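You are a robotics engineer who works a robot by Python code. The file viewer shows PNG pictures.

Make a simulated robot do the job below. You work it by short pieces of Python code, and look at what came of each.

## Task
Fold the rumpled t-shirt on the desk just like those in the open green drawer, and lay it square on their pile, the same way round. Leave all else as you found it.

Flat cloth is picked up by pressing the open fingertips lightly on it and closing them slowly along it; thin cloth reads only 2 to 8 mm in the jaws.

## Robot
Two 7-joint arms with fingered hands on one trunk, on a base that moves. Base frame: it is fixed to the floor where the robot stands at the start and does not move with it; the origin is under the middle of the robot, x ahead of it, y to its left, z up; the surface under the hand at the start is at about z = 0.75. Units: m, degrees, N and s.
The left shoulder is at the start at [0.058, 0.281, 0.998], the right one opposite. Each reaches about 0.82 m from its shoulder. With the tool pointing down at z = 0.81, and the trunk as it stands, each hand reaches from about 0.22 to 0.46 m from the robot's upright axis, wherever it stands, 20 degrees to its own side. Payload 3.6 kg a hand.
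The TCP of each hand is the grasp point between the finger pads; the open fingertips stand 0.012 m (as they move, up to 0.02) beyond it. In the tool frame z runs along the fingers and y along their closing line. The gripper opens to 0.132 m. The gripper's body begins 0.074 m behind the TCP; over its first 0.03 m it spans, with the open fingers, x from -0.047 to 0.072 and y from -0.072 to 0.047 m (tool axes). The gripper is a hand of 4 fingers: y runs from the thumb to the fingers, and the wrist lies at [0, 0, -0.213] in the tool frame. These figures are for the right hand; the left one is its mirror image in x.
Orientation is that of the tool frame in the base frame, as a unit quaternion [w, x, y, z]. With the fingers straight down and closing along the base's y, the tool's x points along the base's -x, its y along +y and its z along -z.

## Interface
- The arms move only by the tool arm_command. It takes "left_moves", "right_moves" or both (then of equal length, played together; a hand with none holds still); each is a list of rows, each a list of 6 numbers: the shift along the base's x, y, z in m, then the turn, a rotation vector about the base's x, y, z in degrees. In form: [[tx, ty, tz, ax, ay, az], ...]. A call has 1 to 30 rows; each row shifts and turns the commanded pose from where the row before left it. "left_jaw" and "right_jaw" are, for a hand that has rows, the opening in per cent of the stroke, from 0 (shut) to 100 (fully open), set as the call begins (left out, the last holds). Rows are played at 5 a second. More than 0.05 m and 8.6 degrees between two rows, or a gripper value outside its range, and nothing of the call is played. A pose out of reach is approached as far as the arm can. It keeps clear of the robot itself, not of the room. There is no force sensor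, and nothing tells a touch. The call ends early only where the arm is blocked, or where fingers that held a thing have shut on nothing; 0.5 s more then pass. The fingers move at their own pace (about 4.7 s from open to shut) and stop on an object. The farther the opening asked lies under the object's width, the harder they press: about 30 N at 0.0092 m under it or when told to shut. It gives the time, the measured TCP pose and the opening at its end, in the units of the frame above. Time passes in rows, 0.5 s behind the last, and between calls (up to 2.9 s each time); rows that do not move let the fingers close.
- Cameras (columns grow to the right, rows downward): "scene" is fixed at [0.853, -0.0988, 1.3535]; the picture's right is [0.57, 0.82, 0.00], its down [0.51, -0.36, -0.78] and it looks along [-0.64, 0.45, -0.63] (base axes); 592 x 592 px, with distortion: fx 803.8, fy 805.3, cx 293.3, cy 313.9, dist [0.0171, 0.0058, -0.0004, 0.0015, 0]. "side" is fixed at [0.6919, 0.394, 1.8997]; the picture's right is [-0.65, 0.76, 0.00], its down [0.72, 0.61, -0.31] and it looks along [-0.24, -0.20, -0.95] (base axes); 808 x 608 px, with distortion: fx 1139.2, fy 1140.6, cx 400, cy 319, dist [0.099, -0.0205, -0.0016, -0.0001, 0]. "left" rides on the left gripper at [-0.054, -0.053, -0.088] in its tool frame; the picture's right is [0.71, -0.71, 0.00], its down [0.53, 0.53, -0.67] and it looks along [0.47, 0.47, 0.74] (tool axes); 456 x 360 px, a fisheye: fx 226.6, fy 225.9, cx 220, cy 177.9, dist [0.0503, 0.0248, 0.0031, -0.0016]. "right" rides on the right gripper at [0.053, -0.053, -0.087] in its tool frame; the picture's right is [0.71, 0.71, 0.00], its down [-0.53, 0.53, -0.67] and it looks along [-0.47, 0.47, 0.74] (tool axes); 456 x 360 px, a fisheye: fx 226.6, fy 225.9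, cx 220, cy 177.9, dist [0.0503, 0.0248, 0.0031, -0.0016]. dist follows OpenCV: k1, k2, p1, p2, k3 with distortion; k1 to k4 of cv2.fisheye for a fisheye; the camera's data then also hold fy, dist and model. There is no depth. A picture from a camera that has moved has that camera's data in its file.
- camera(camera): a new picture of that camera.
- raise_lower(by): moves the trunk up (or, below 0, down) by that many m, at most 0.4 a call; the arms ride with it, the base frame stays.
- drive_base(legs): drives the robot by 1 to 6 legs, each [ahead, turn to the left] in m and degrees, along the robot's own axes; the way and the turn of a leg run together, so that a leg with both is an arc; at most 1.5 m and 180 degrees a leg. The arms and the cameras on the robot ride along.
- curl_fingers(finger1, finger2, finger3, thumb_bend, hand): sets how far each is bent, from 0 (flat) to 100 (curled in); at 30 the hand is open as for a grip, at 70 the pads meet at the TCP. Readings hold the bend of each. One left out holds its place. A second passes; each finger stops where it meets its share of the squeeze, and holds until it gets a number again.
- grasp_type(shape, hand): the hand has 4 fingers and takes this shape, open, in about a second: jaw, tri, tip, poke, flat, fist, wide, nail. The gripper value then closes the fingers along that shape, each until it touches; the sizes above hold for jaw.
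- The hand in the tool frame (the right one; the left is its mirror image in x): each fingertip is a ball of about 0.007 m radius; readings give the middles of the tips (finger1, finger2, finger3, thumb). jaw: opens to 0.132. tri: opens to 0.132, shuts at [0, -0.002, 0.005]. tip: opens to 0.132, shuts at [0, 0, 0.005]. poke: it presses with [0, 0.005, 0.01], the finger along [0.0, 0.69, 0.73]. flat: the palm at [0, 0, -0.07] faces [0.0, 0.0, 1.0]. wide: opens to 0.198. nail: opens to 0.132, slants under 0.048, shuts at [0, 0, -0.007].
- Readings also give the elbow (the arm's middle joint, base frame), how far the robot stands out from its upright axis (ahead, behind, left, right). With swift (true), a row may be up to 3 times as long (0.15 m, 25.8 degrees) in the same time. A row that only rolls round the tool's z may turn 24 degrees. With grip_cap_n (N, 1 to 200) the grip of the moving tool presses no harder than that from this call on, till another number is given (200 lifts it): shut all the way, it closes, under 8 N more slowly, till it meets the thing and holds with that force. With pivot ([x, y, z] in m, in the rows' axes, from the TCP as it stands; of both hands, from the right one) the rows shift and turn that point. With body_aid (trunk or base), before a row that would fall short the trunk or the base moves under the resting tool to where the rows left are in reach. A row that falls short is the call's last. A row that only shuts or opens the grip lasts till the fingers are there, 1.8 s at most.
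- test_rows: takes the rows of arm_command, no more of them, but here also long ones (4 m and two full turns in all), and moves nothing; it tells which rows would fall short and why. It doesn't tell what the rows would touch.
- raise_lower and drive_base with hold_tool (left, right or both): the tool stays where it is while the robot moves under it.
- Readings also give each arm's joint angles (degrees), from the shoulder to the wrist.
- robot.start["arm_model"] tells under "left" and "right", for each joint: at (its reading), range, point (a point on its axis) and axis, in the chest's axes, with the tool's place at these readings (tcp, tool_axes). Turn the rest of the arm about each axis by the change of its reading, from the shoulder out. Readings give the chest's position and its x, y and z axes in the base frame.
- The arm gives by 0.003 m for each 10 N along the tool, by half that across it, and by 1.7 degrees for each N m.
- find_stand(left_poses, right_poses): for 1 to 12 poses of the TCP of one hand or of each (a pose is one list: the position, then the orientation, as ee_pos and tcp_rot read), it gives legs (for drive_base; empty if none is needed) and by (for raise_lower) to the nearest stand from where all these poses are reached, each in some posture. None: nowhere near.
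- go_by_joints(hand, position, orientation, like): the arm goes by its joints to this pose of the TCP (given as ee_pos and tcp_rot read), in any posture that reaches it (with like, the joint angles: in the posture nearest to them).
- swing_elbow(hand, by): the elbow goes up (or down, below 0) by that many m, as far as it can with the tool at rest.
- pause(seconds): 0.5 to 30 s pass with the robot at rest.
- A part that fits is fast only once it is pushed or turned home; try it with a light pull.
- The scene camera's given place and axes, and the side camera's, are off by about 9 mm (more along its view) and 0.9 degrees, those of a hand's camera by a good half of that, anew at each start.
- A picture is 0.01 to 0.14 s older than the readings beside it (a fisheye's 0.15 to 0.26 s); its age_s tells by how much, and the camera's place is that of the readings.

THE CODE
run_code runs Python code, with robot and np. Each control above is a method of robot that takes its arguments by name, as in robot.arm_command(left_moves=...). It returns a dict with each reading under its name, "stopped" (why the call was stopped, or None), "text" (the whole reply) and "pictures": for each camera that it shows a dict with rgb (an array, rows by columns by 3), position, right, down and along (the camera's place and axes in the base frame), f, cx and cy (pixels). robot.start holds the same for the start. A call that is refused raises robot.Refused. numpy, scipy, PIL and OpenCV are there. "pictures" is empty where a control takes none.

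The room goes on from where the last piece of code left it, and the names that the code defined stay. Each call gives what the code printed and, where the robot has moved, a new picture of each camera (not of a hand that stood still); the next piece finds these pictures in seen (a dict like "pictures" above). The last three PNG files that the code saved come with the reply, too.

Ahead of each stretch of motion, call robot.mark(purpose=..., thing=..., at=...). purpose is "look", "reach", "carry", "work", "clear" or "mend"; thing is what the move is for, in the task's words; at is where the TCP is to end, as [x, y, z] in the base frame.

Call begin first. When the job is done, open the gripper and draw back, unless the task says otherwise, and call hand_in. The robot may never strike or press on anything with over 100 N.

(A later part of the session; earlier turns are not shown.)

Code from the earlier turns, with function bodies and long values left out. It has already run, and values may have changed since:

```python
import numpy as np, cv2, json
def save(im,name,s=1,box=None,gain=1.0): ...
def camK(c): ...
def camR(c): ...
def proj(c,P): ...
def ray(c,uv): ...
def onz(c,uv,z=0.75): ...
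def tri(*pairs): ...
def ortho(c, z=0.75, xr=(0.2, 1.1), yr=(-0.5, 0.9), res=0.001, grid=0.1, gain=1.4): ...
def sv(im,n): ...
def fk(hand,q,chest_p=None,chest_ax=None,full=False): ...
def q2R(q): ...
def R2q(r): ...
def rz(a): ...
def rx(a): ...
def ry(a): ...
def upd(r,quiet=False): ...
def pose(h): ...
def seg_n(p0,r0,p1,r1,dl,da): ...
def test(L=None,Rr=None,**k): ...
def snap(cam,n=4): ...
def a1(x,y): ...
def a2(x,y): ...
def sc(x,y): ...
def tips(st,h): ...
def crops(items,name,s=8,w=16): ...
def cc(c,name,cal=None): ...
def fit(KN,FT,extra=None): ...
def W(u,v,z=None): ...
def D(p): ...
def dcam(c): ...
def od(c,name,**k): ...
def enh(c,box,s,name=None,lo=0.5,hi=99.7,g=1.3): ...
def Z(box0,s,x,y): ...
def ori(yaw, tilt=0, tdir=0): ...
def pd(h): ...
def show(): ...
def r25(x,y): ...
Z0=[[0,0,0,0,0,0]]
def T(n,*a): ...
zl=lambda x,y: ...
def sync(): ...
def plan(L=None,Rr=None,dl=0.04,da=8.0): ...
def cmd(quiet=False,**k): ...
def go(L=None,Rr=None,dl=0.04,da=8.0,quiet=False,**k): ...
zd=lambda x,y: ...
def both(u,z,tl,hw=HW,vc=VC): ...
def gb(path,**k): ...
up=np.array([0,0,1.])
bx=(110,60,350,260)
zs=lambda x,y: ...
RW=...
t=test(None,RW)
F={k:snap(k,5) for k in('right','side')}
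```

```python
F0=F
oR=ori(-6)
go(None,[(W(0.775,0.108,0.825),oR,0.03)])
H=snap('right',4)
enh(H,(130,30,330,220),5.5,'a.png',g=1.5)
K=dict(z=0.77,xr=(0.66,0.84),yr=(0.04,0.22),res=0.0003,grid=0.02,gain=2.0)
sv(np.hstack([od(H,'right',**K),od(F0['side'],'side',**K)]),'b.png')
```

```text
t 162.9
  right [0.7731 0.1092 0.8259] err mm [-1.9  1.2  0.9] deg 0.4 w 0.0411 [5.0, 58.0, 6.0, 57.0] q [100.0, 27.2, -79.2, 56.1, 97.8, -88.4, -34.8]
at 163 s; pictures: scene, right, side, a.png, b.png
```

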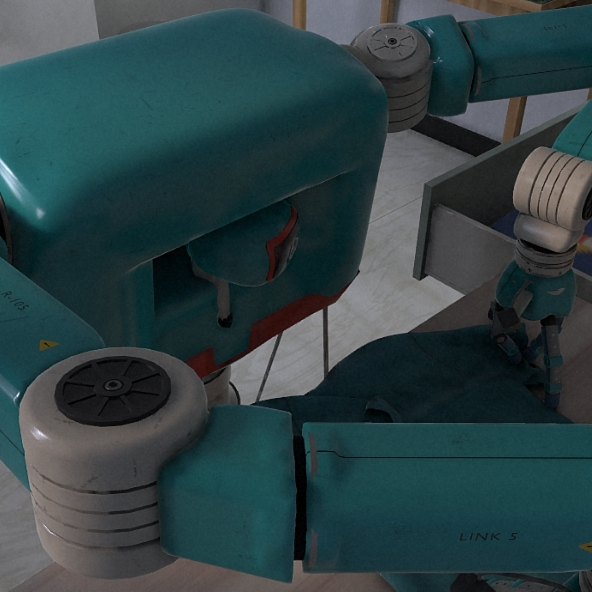

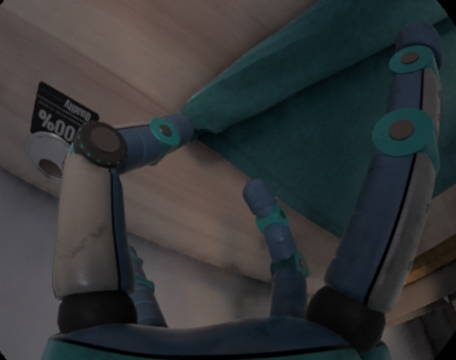

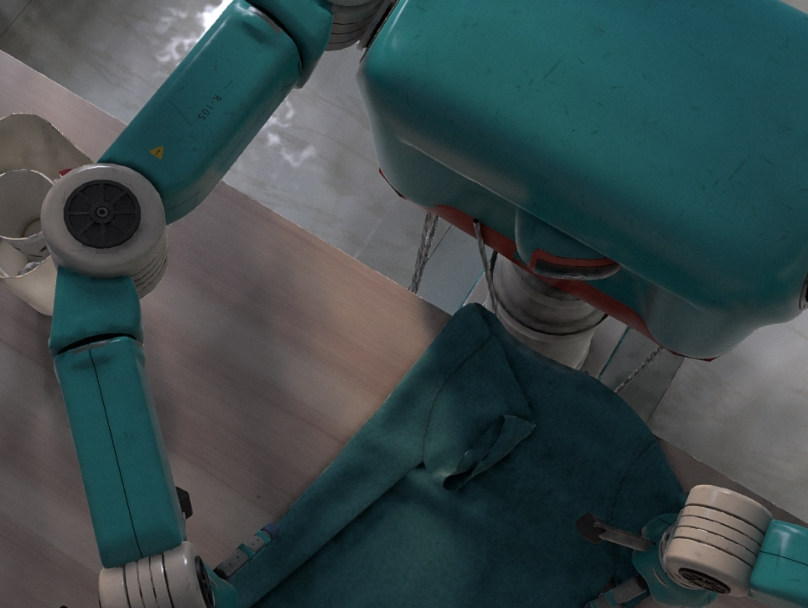

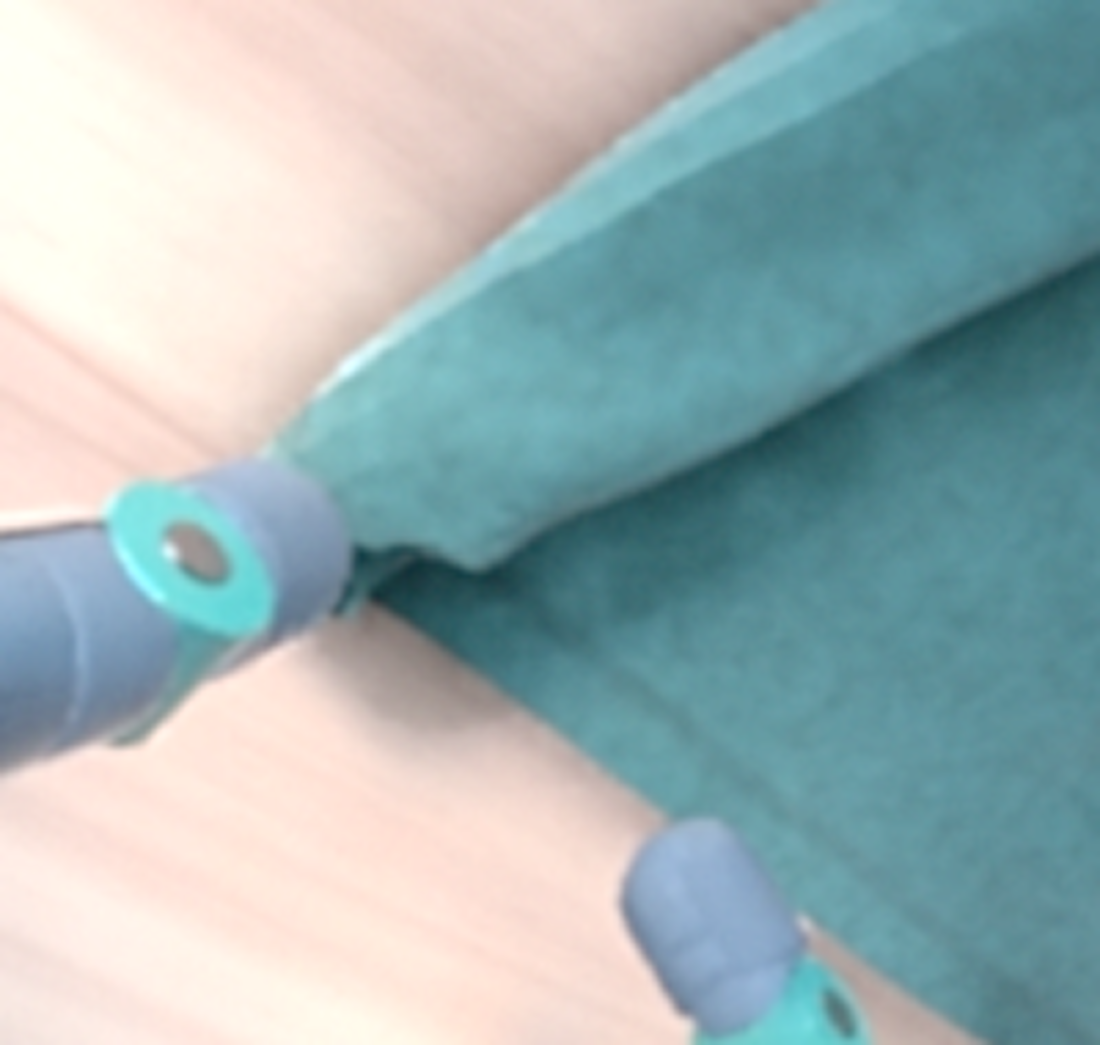

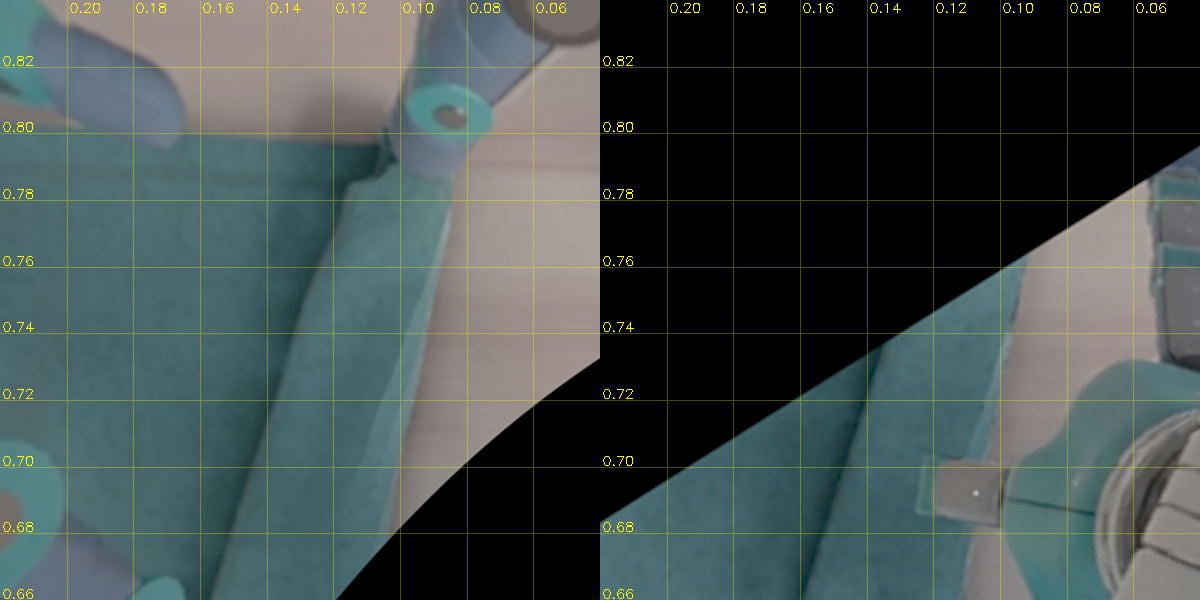

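```python
oR=ori(-14)
gR=W(0.769,0.115,0.7715)
go(None,[(gR+0.015*up,oR,0.02),(gR,oR,0.008)],right_jaw=26)
H1=snap('right',1)
robot.mark(purpose='work',thing='right side of the t-shirt: fold the hem corner in',at=list(W(0.78,0.18,0.785)))
cmd(right_moves=Z0*2,right_jaw=0)
H2=snap('right',1)
sv(np.hstack([enh(H1,bx,2.6),enh(H2,bx,2.6)]),'a.png')
```

```text
t 164.0
  right [0.7669 0.1164 0.7722] err mm [-2.1  1.4  0.7] deg 0.2 w 0.0354 [6.0, 60.0, 8.0, 59.0] q [95.3, 25.3, -80.4, 57.4, 94.7, -84.0, -25.0]
t 166.8
  right [0.7668 0.1164 0.7727] err mm [-2.2  1.4  1.2] deg 0.2 w 0.0 [18.0, 66.0, 20.0, 70.0] q [95.4, 25.3, -80.4, 57.5, 94.7, -84.0, -25.1]
at 168 s; pictures: scene, right, side, a.png
```

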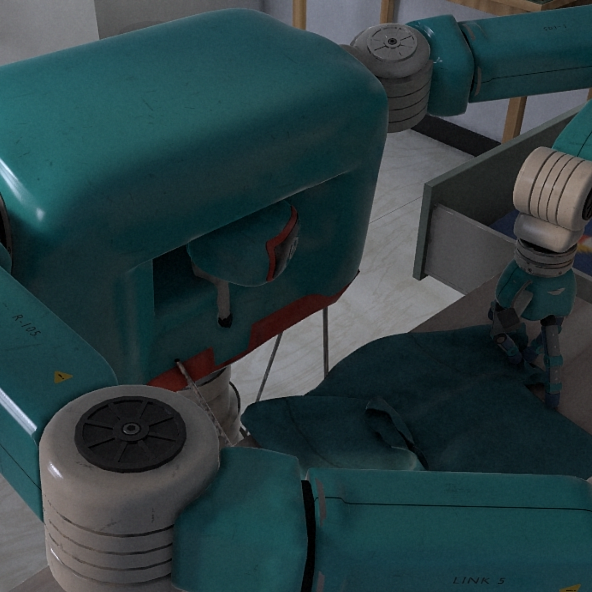

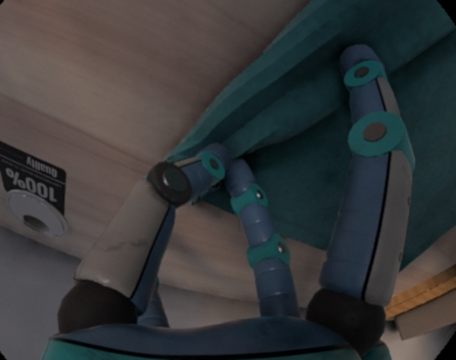

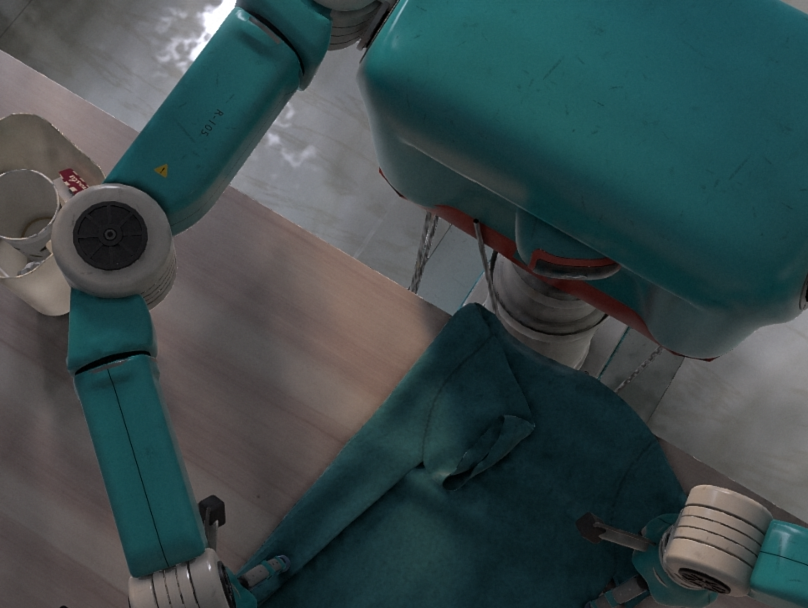

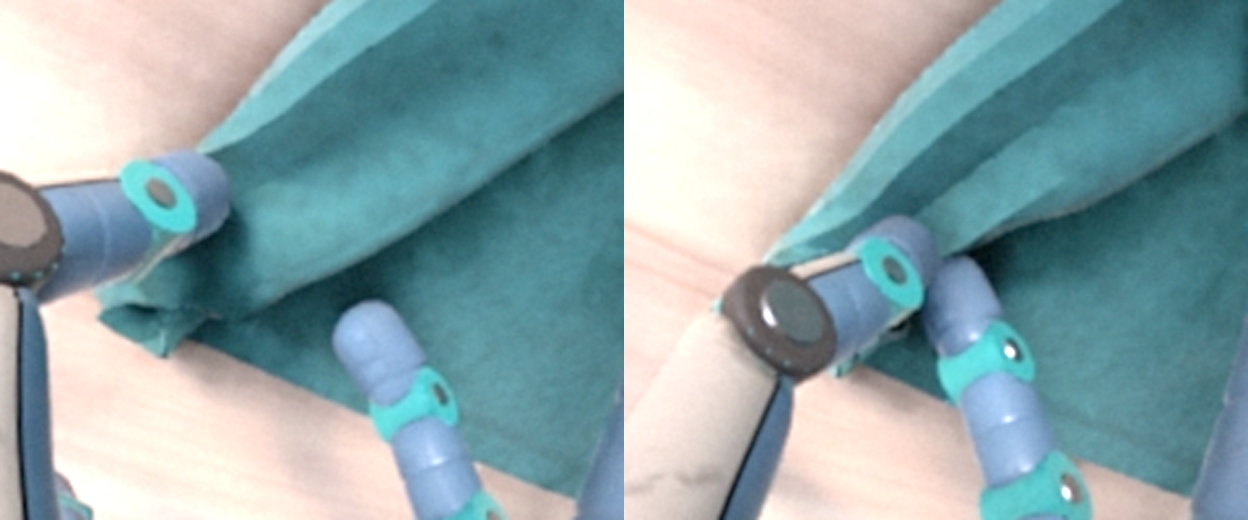

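```python
go(None,[(W(0.771,0.122,0.788),oR,0.009)])
H2=snap('right',2)
enh(H2,(110,40,350,260),4,'a.png')
```

```text
t 171.2
  right [0.7683 0.1232 0.7894] err mm [-2.7  1.2  1.4] deg 0.3 w 0.0 [27.0, 66.0, 28.0, 70.0] q [96.9, 24.5, -79.5, 56.0, 95.3, -85.7, -25.3]
at 172 s; pictures: scene, right, side, a.png
```

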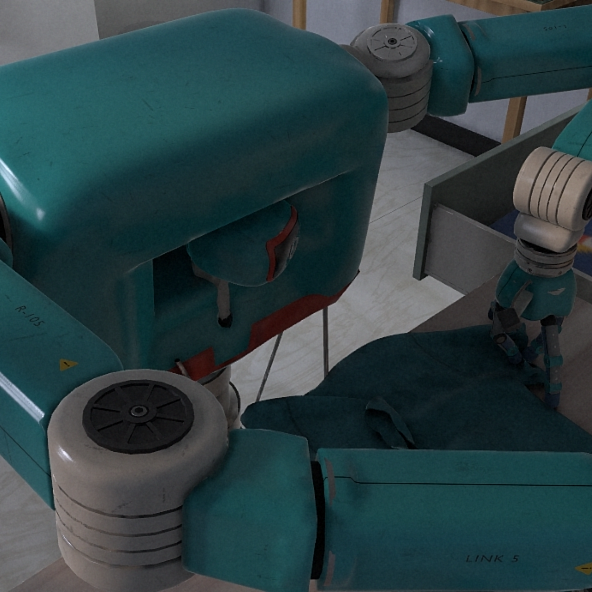

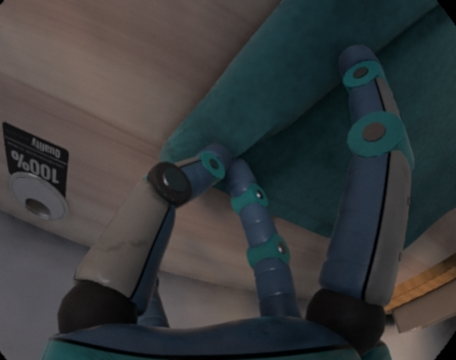

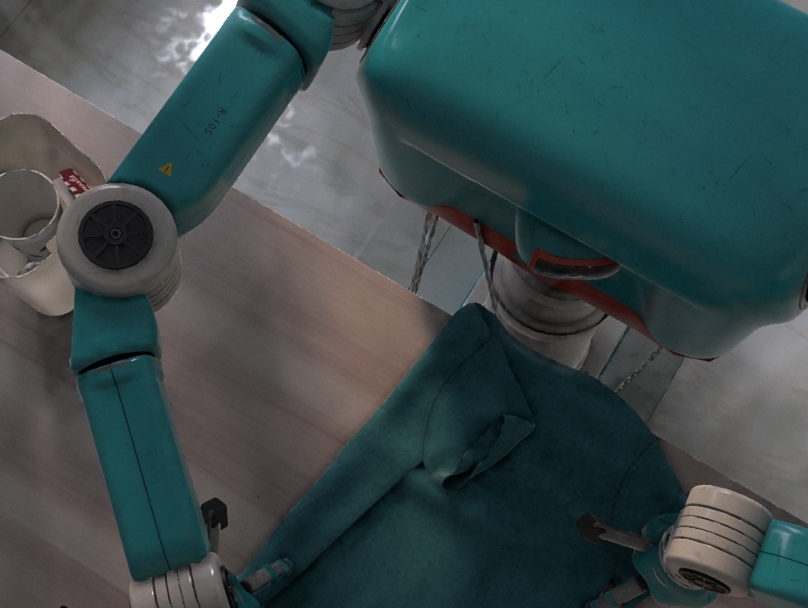

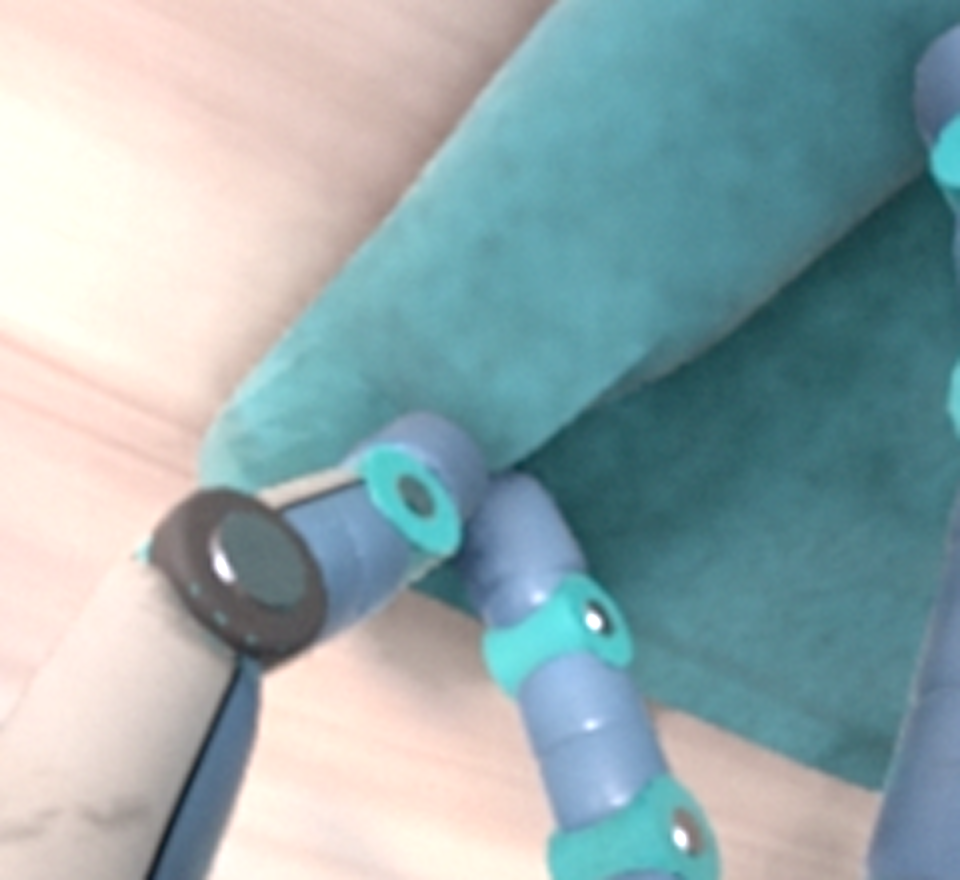

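```python
for tl in(0,4,8,12):
    RW=[(W(0.779,0.155,0.794),ori(-8,tl*0.6,10),0.012),(W(0.783,0.186,0.786),ori(-2,tl,10),0.011)]
    t=test(None,RW)
    if t.startswith('every'): break
if t.startswith('every'):
    go(None,RW)
    F={k:snap(k,2) for k in('right','side','scene')}
    K=dict(z=0.762,xr=(0.30,0.86),yr=(0.0,0.52),res=0.0009,grid=0.05,gain=2)
    sv(np.hstack([od(F['side'],'side',**K),od(F['right'],'right',**K)]),'a.png')
    enh(F['right'],(90,0,350,260),3.5,'b.png')
```

```text
every row is in reach
right fingertips at the last pose, as now bent (base frame): [[0.67, 0.29, 0.783], [0.745, 0.307, 0.778], [0.82, 0.306, 0.783], [0.746, 0.295, 0.78]]
t 173.3
  right [0.7811 0.1874 0.7869] err mm [-1.9  1.4  0.9] deg 0.3 w 0.0 [27.0, 66.0, 28.0, 70.0] q [100.2, 6.7, -77.8, 29.2, 94.4, -87.3, -46.3]
at 173 s; pictures: scene, right, side, a.png, b.png
```

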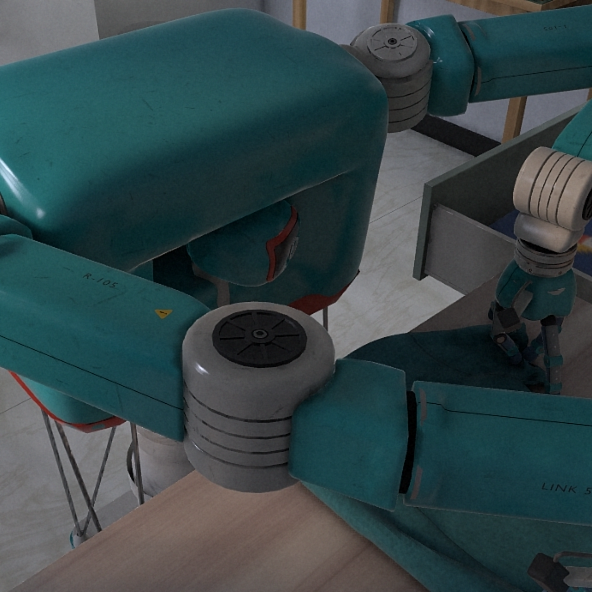

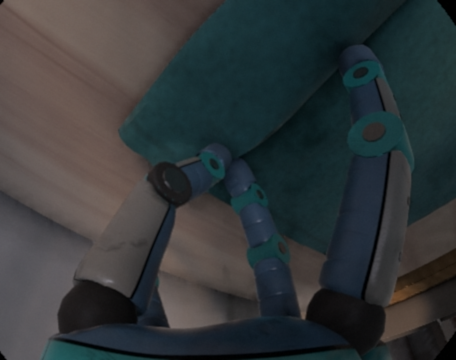

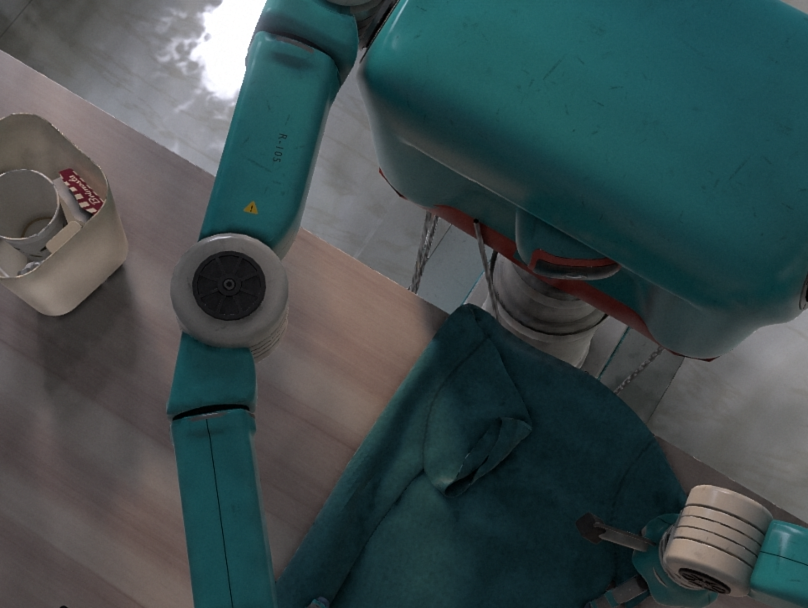

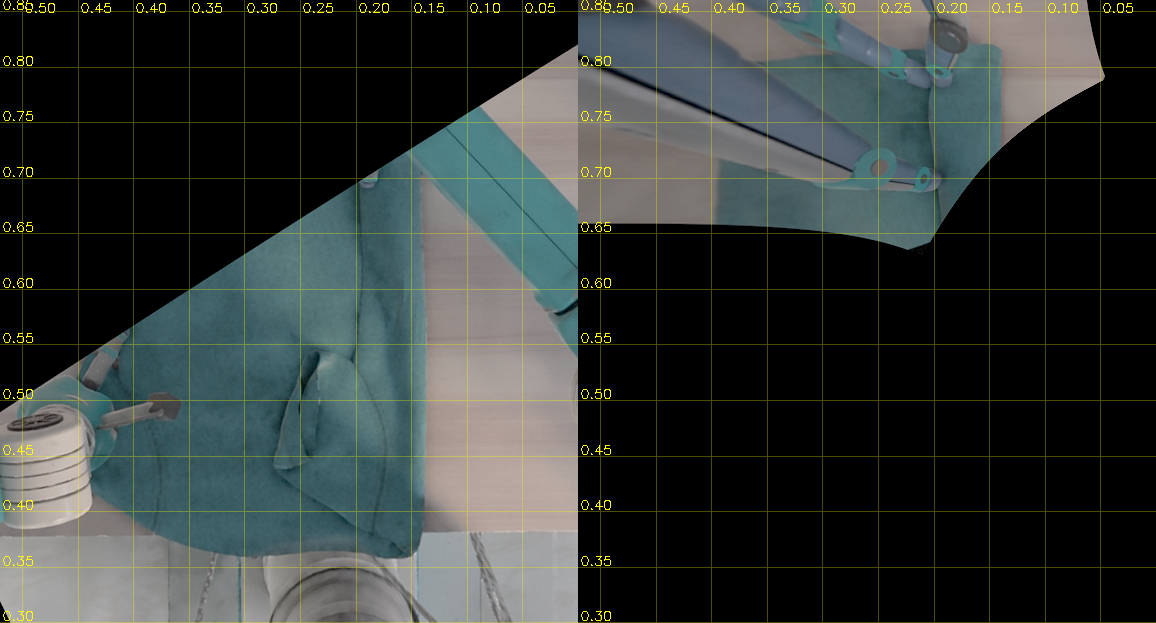

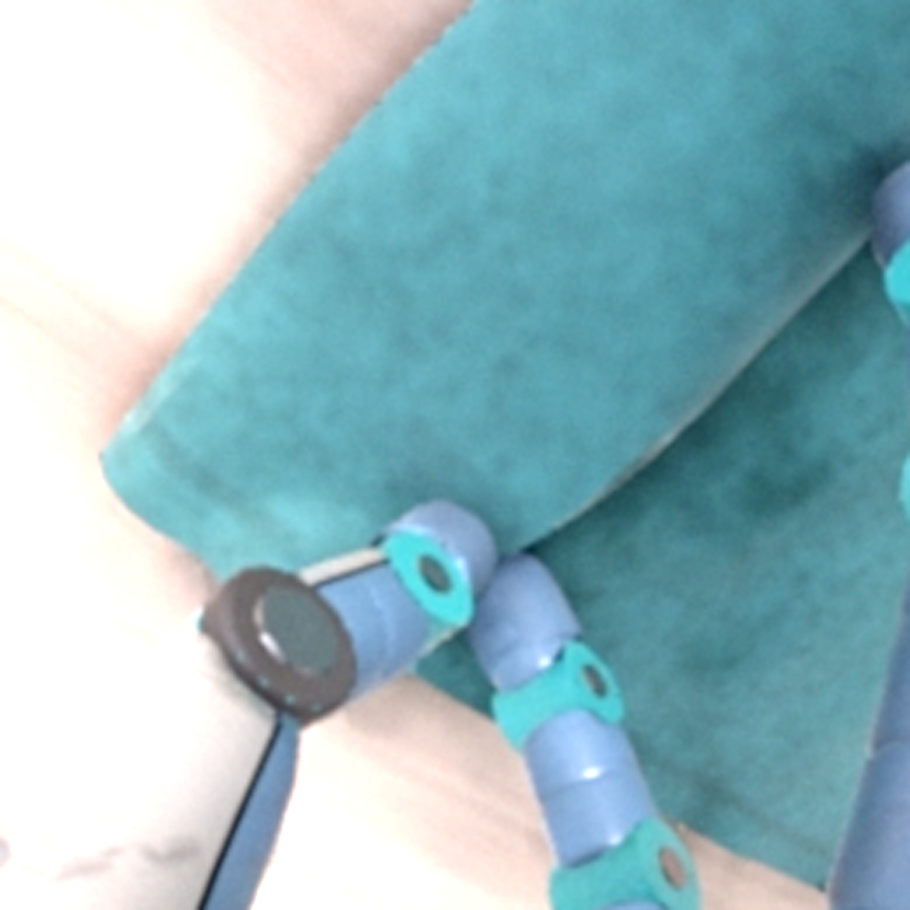

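```python
ob=ori(-15,14,75)
RW=[(W(0.78,0.186,0.81),ori(-2),0.016),(W(0.55,0.19,0.825),ori(-13,10,75)),(W(0.485,0.212,0.80),ob,0.03),(W(0.486,0.215,0.777),ob,0.012)]
BR=[(W(0.505,0.30,0.773),ob,0.012),(W(0.505,0.30,0.81),ob,0.02)]
t=test(None,RW+BR)
if t.startswith('every'):
    go(None,[(W(0.783,0.188,0.779),ori(-2),0.008)],quiet=True)
    robot.mark(purpose='clear',thing='right hem corner of the t-shirt',at=list(RW[0][0]))
    cmd(right_moves=Z0,right_jaw=14,quiet=True)
    go(None,RW[:1],quiet=True)
    robot.mark(purpose='work',thing='right cuff of the t-shirt: brush it flat',at=list(BR[0][0]))
    go(None,RW[1:]);show()
    F={k:snap(k,2) for k in('right','side','scene')}
    enh(F['right'],(90,0,350,260),3.5,'b.png')
```

```text
every row is in reach
right fingertips at the last pose, as now bent (base frame): [[0.379, 0.381, 0.807], [0.456, 0.382, 0.804], [0.529, 0.363, 0.807], [0.454, 0.371, 0.804]]
t 179.1
  right [0.4834 0.217  0.7786] err mm [-2.6  2.   1.6] deg 0.2 w 0.018 [9.0, 65.0, 6.0, 65.0] q [97.1, 28.9, -80.9, 124.2, 79.0, -71.3, 42.1]
left [0.4987 0.4488 0.7667] w 0.0 [27.0, 69.0, 28.0, 70.0] [[0.564, 0.41, 0.763], [0.502, 0.455, 0.759], [0.433, 0.487, 0.762], [0.496, 0.443, 0.762]]
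right [0.4834 0.217  0.7786] w 0.018 [9.0, 65.0, 6.0, 65.0] [[0.394, 0.239, 0.783], [0.487, 0.233, 0.777], [0.574, 0.19, 0.788], [0.48, 0.203, 0.769]]
at 179 s; pictures: scene, right, side, b.png
```

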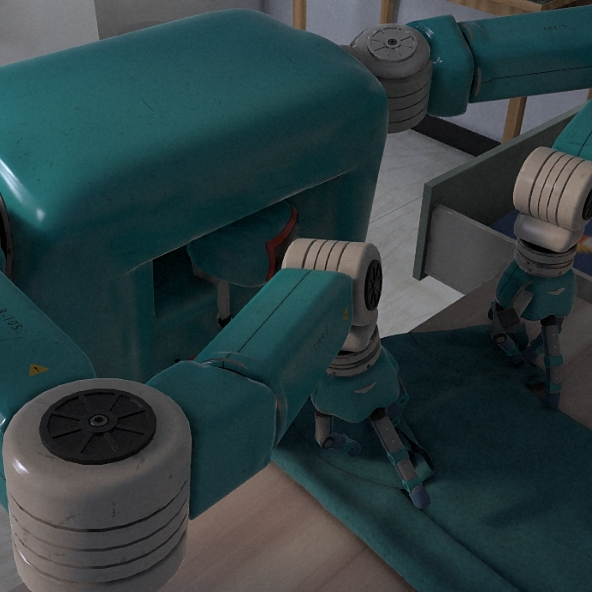

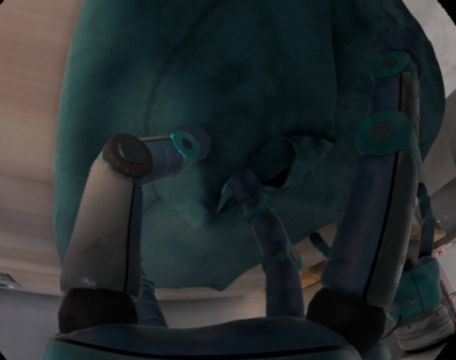

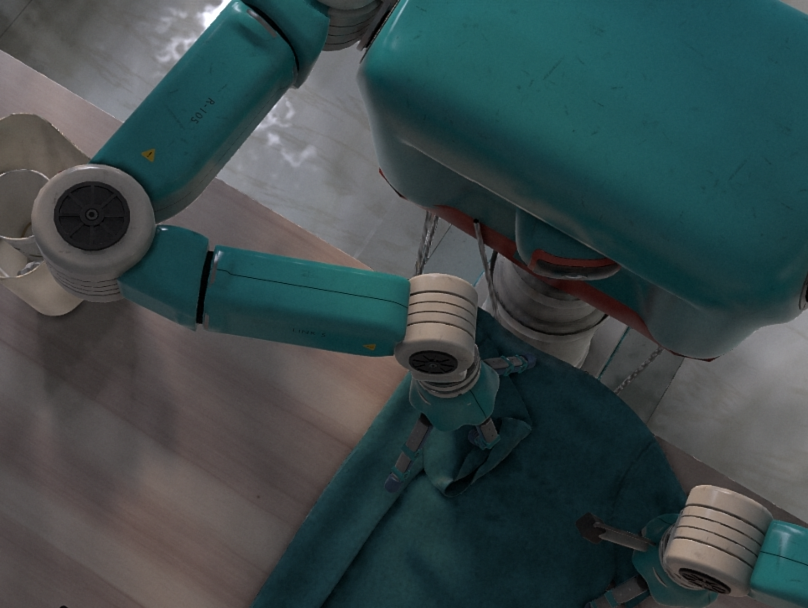

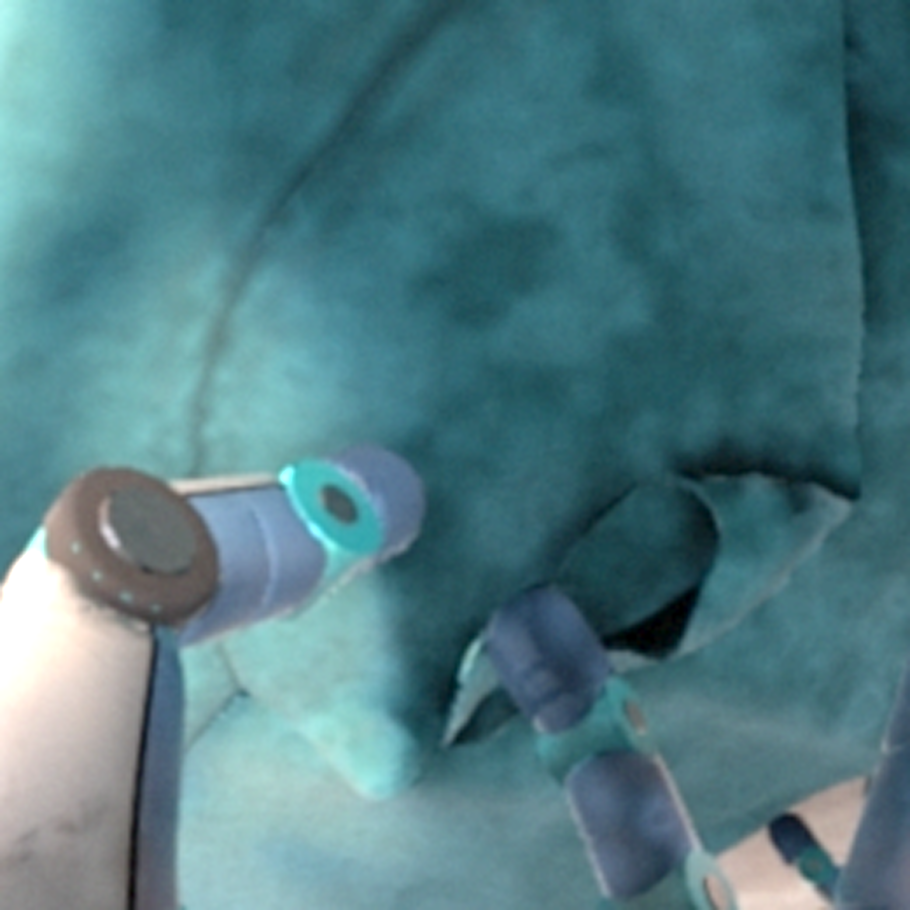

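```python
BR=[(W(0.503,0.303,0.7735),ob,0.012),(W(0.503,0.305,0.81),ob,0.02)]
go(None,BR,quiet=True)
robot.mark(purpose='clear',thing='right cuff of the t-shirt',at=list(W(0.56,-0.03,0.92)))
go(None,[(W(0.52,0.15,0.88),ori(-15,5,75)),(W(0.56,-0.03,0.92),ori(0))],right_jaw=31)
F={k:snap(k,2) for k in('right','side','scene')}
K=dict(z=0.762,xr=(0.30,0.86),yr=(0.05,0.52),res=0.0008,grid=0.05,gain=2)
sv(np.hstack([od(F['side'],'side',**K),od(F['right'],'right',**K)]),'a.png')
enh(F['side'],(370,290,570,520),4,'b.png',g=1.5)
```

```text
t 184.0
  right [ 0.5578 -0.0292  0.9223] err mm [-2.2  0.8  2.3] deg 0.0 w 0.0418 [9.0, 58.0, 6.0, 58.0] q [96.3, 71.3, -61.8, 123.5, 110.7, -96.6, -14.2]
at 185 s; pictures: scene, right, side, a.png, b.png
```

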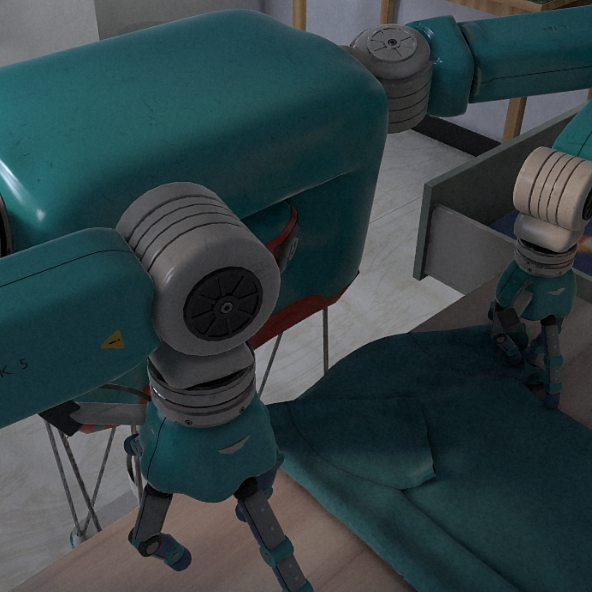

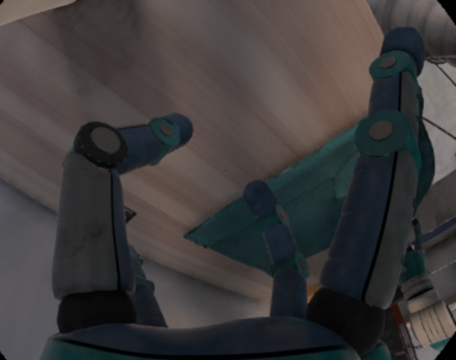

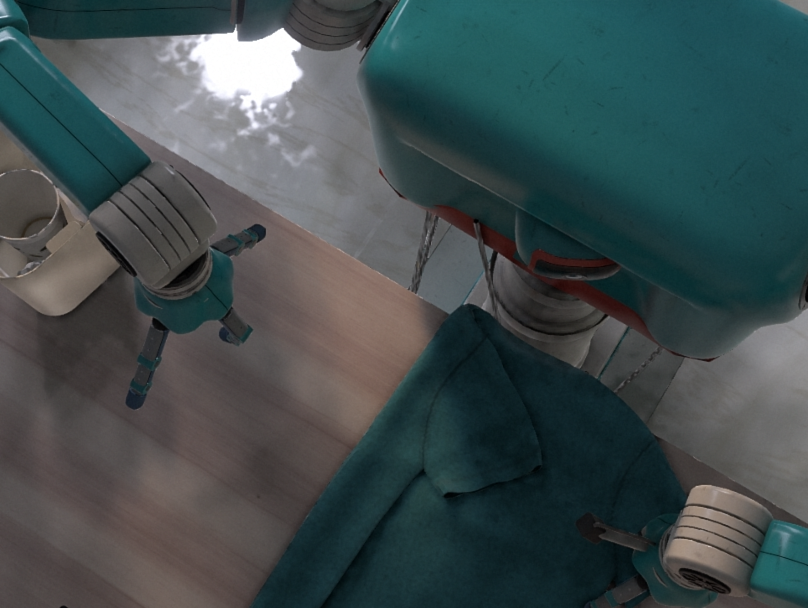

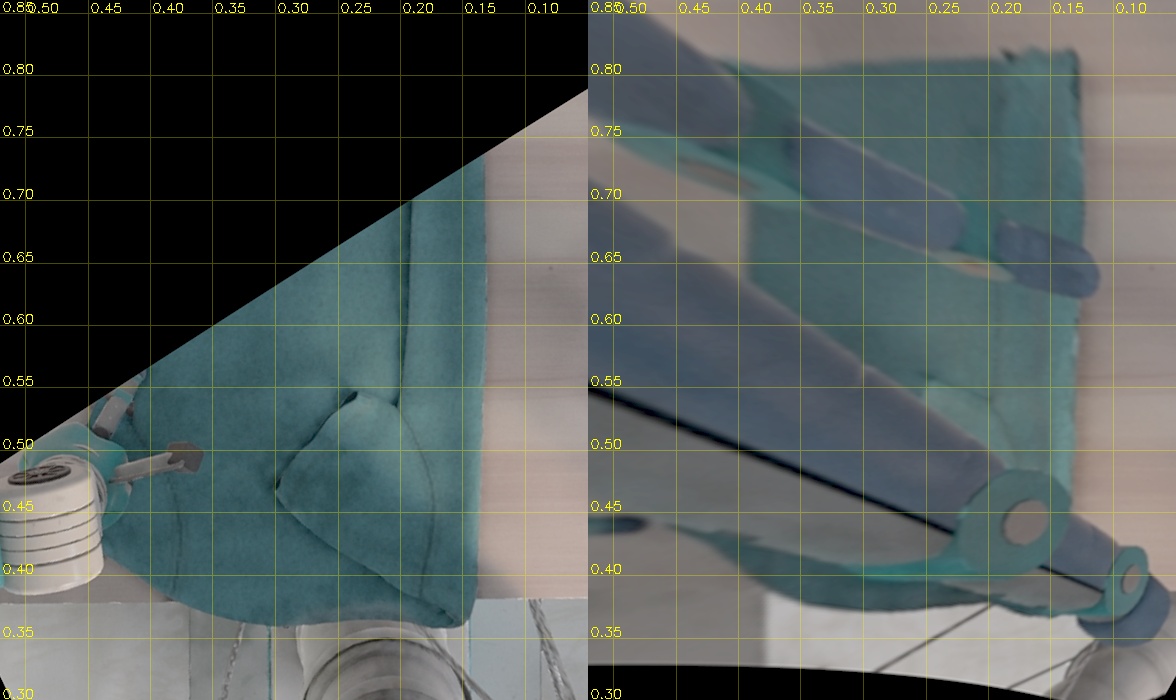

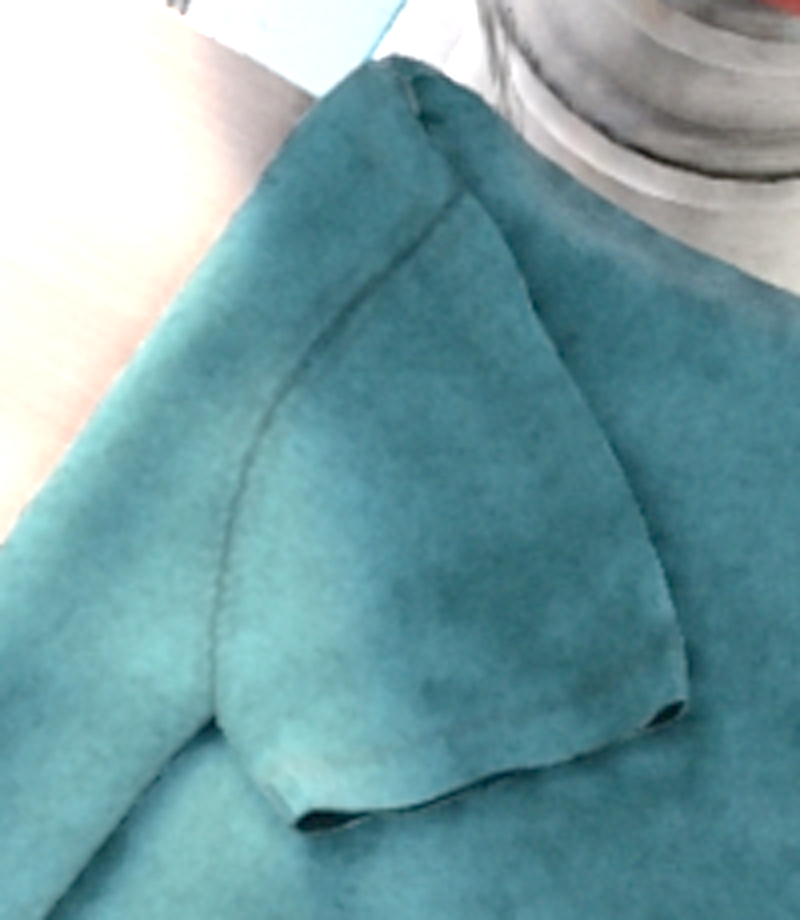

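```python
LW=[(W(0.501,0.441,0.787),ori(-29),0.012),(W(0.501,0.405,0.833),ori(-18,3,90),0.02),(W(0.501,0.335,0.857),ori(2,10,92),0.02),(W(0.502,0.27,0.84),ori(20,19,105),0.02),(W(0.503,0.238,0.808),ori(36,27,115),0.014),(W(0.504,0.230,0.795),ori(44,30,120),0.008)]
t=test(LW)
if t.startswith('every'):
    robot.mark(purpose='work',thing='left side of the t-shirt: fold the sleeve over the back',at=list(LW[-1][0]))
    go(LW,da=7);show()
    F={k:snap(k,2) for k in('left','right','side','scene')}
    K=dict(z=0.762,xr=(0.30,0.86),yr=(0.05,0.52),res=0.0008,grid=0.05,gain=2)
    sv(np.hstack([od(F['side'],'side',**K),od(F['left'],'left',**K)]),'a.png')
    enh(F['left'],(90,0,370,260),3.5,'b.png')
```

```text
every row is in reach
left fingertips at the last pose, as now bent (base frame): [[0.511, 0.36, 0.801], [0.457, 0.306, 0.793], [0.415, 0.244, 0.783], [0.466, 0.299, 0.788]]
t 189.1
  left [0.502  0.2298 0.7949] err mm [-2.  -0.2 -0.1] deg 0.2 w 0.0 [27.0, 69.0, 28.0, 70.0] q [107.7, 17.4, -90.3, 94.2, -63.4, 96.7, 48.4]
left [0.502  0.2298 0.7949] w 0.0 [27.0, 69.0, 28.0, 70.0] [[0.557, 0.282, 0.801], [0.496, 0.237, 0.792], [0.445, 0.181, 0.782], [0.504, 0.229, 0.788]]
right [ 0.558  -0.0285  0.9217] w 0.0418 [9.0, 58.0, 6.0, 58.0] [[0.466, -0.029, 0.927], [0.558, -0.002, 0.917], [0.653, -0.029, 0.931], [0.558, -0.055, 0.917]]
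at 189 s; pictures: scene, left, side, a.png, b.png
```

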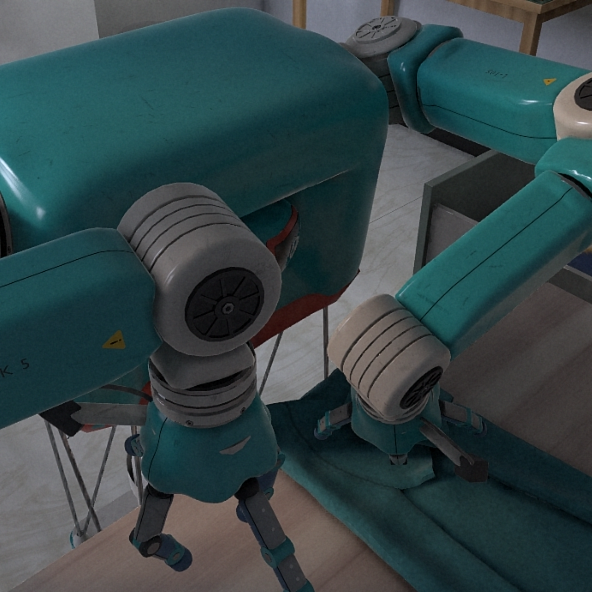

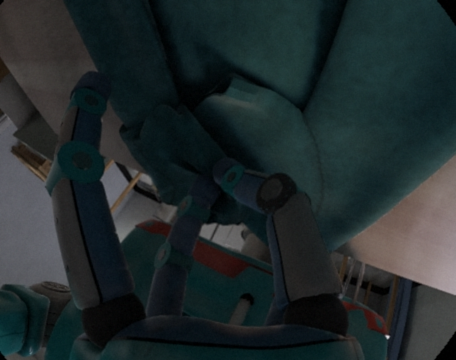

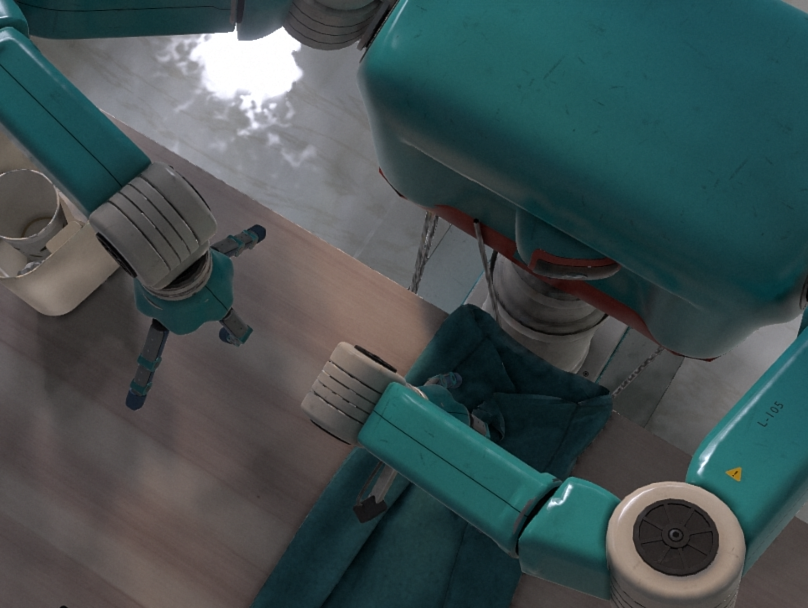

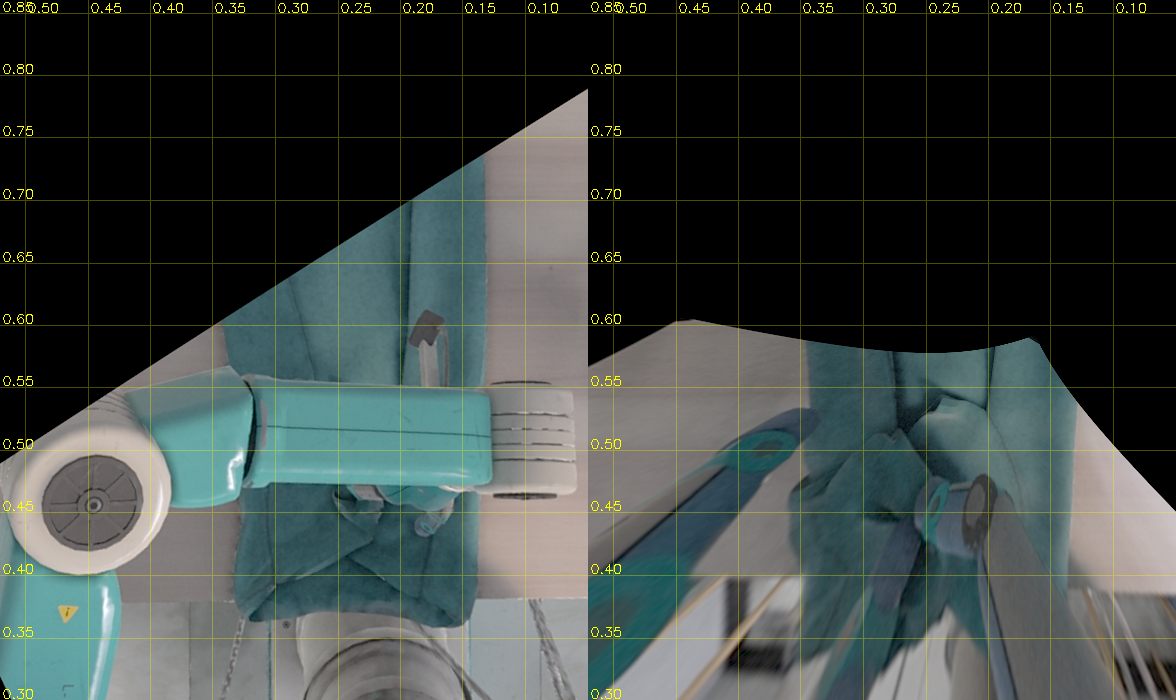

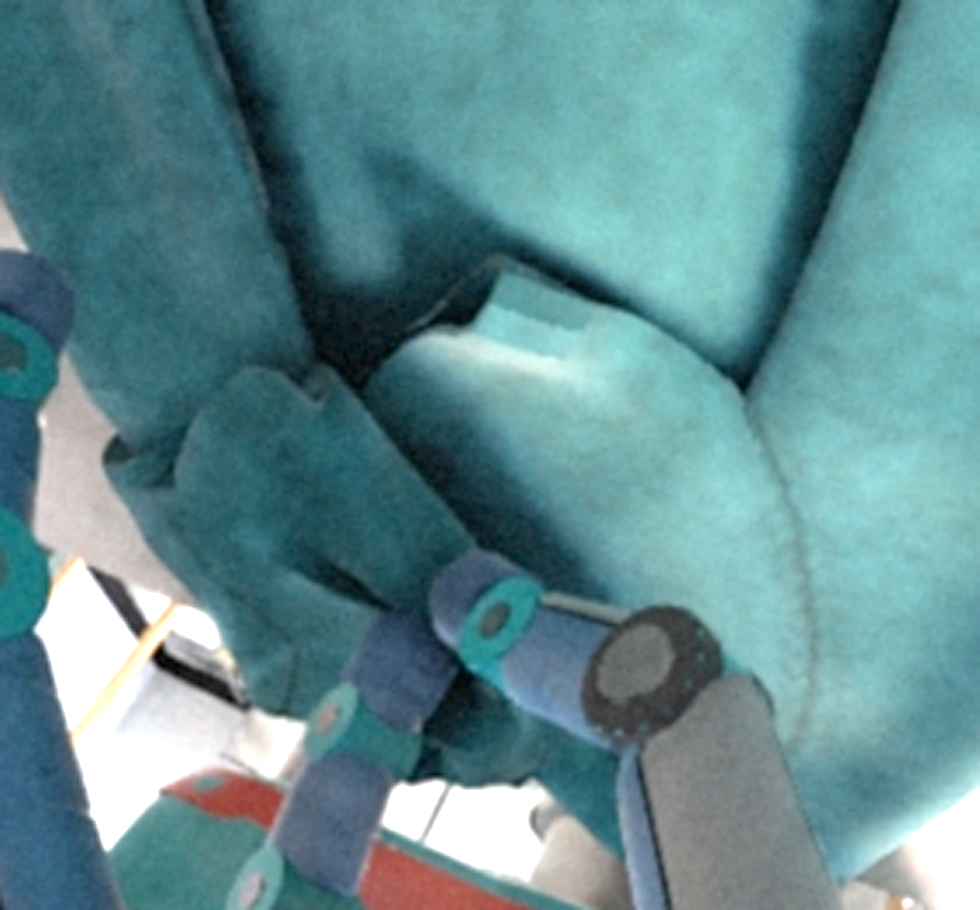

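```python
go([(W(0.504,0.217,0.794),ori(44,30,120),0.007)],quiet=True)
robot.mark(purpose='clear',thing='left sleeve of the t-shirt',at=list(W(0.5,0.215,0.83)))
cmd(left_moves=Z0,left_jaw=13,quiet=True)
go([(W(0.50,0.205,0.815),ori(40,22,120),0.012),(W(0.492,0.235,0.835),ori(28,0,120),0.02)])
F={k:snap(k,2) for k in('left','right','side','scene')}
K=dict(z=0.775,xr=(0.34,0.62),yr=(0.10,0.38),res=0.0005,grid=0.02,gain=2)
sv(np.hstack([od(F['side'],'side',**K),od(F['left'],'left',**K)]),'a.png')
enh(F['left'],(90,0,370,260),3.5,'b.png');enh(F['scene'],(260,340,520,540),4,'c.png',g=1.6)
```

```text
t 193.5
  left [0.4896 0.235  0.8354] err mm [-2.4 -0.   0.4] deg 0.3 w 0.019 [5.0, 65.0, 5.0, 64.0] q [107.1, 36.8, -79.7, 123.7, -79.2, 79.2, 46.2]
at 193 s; pictures: scene, left, side, a.png, b.png, c.png
```

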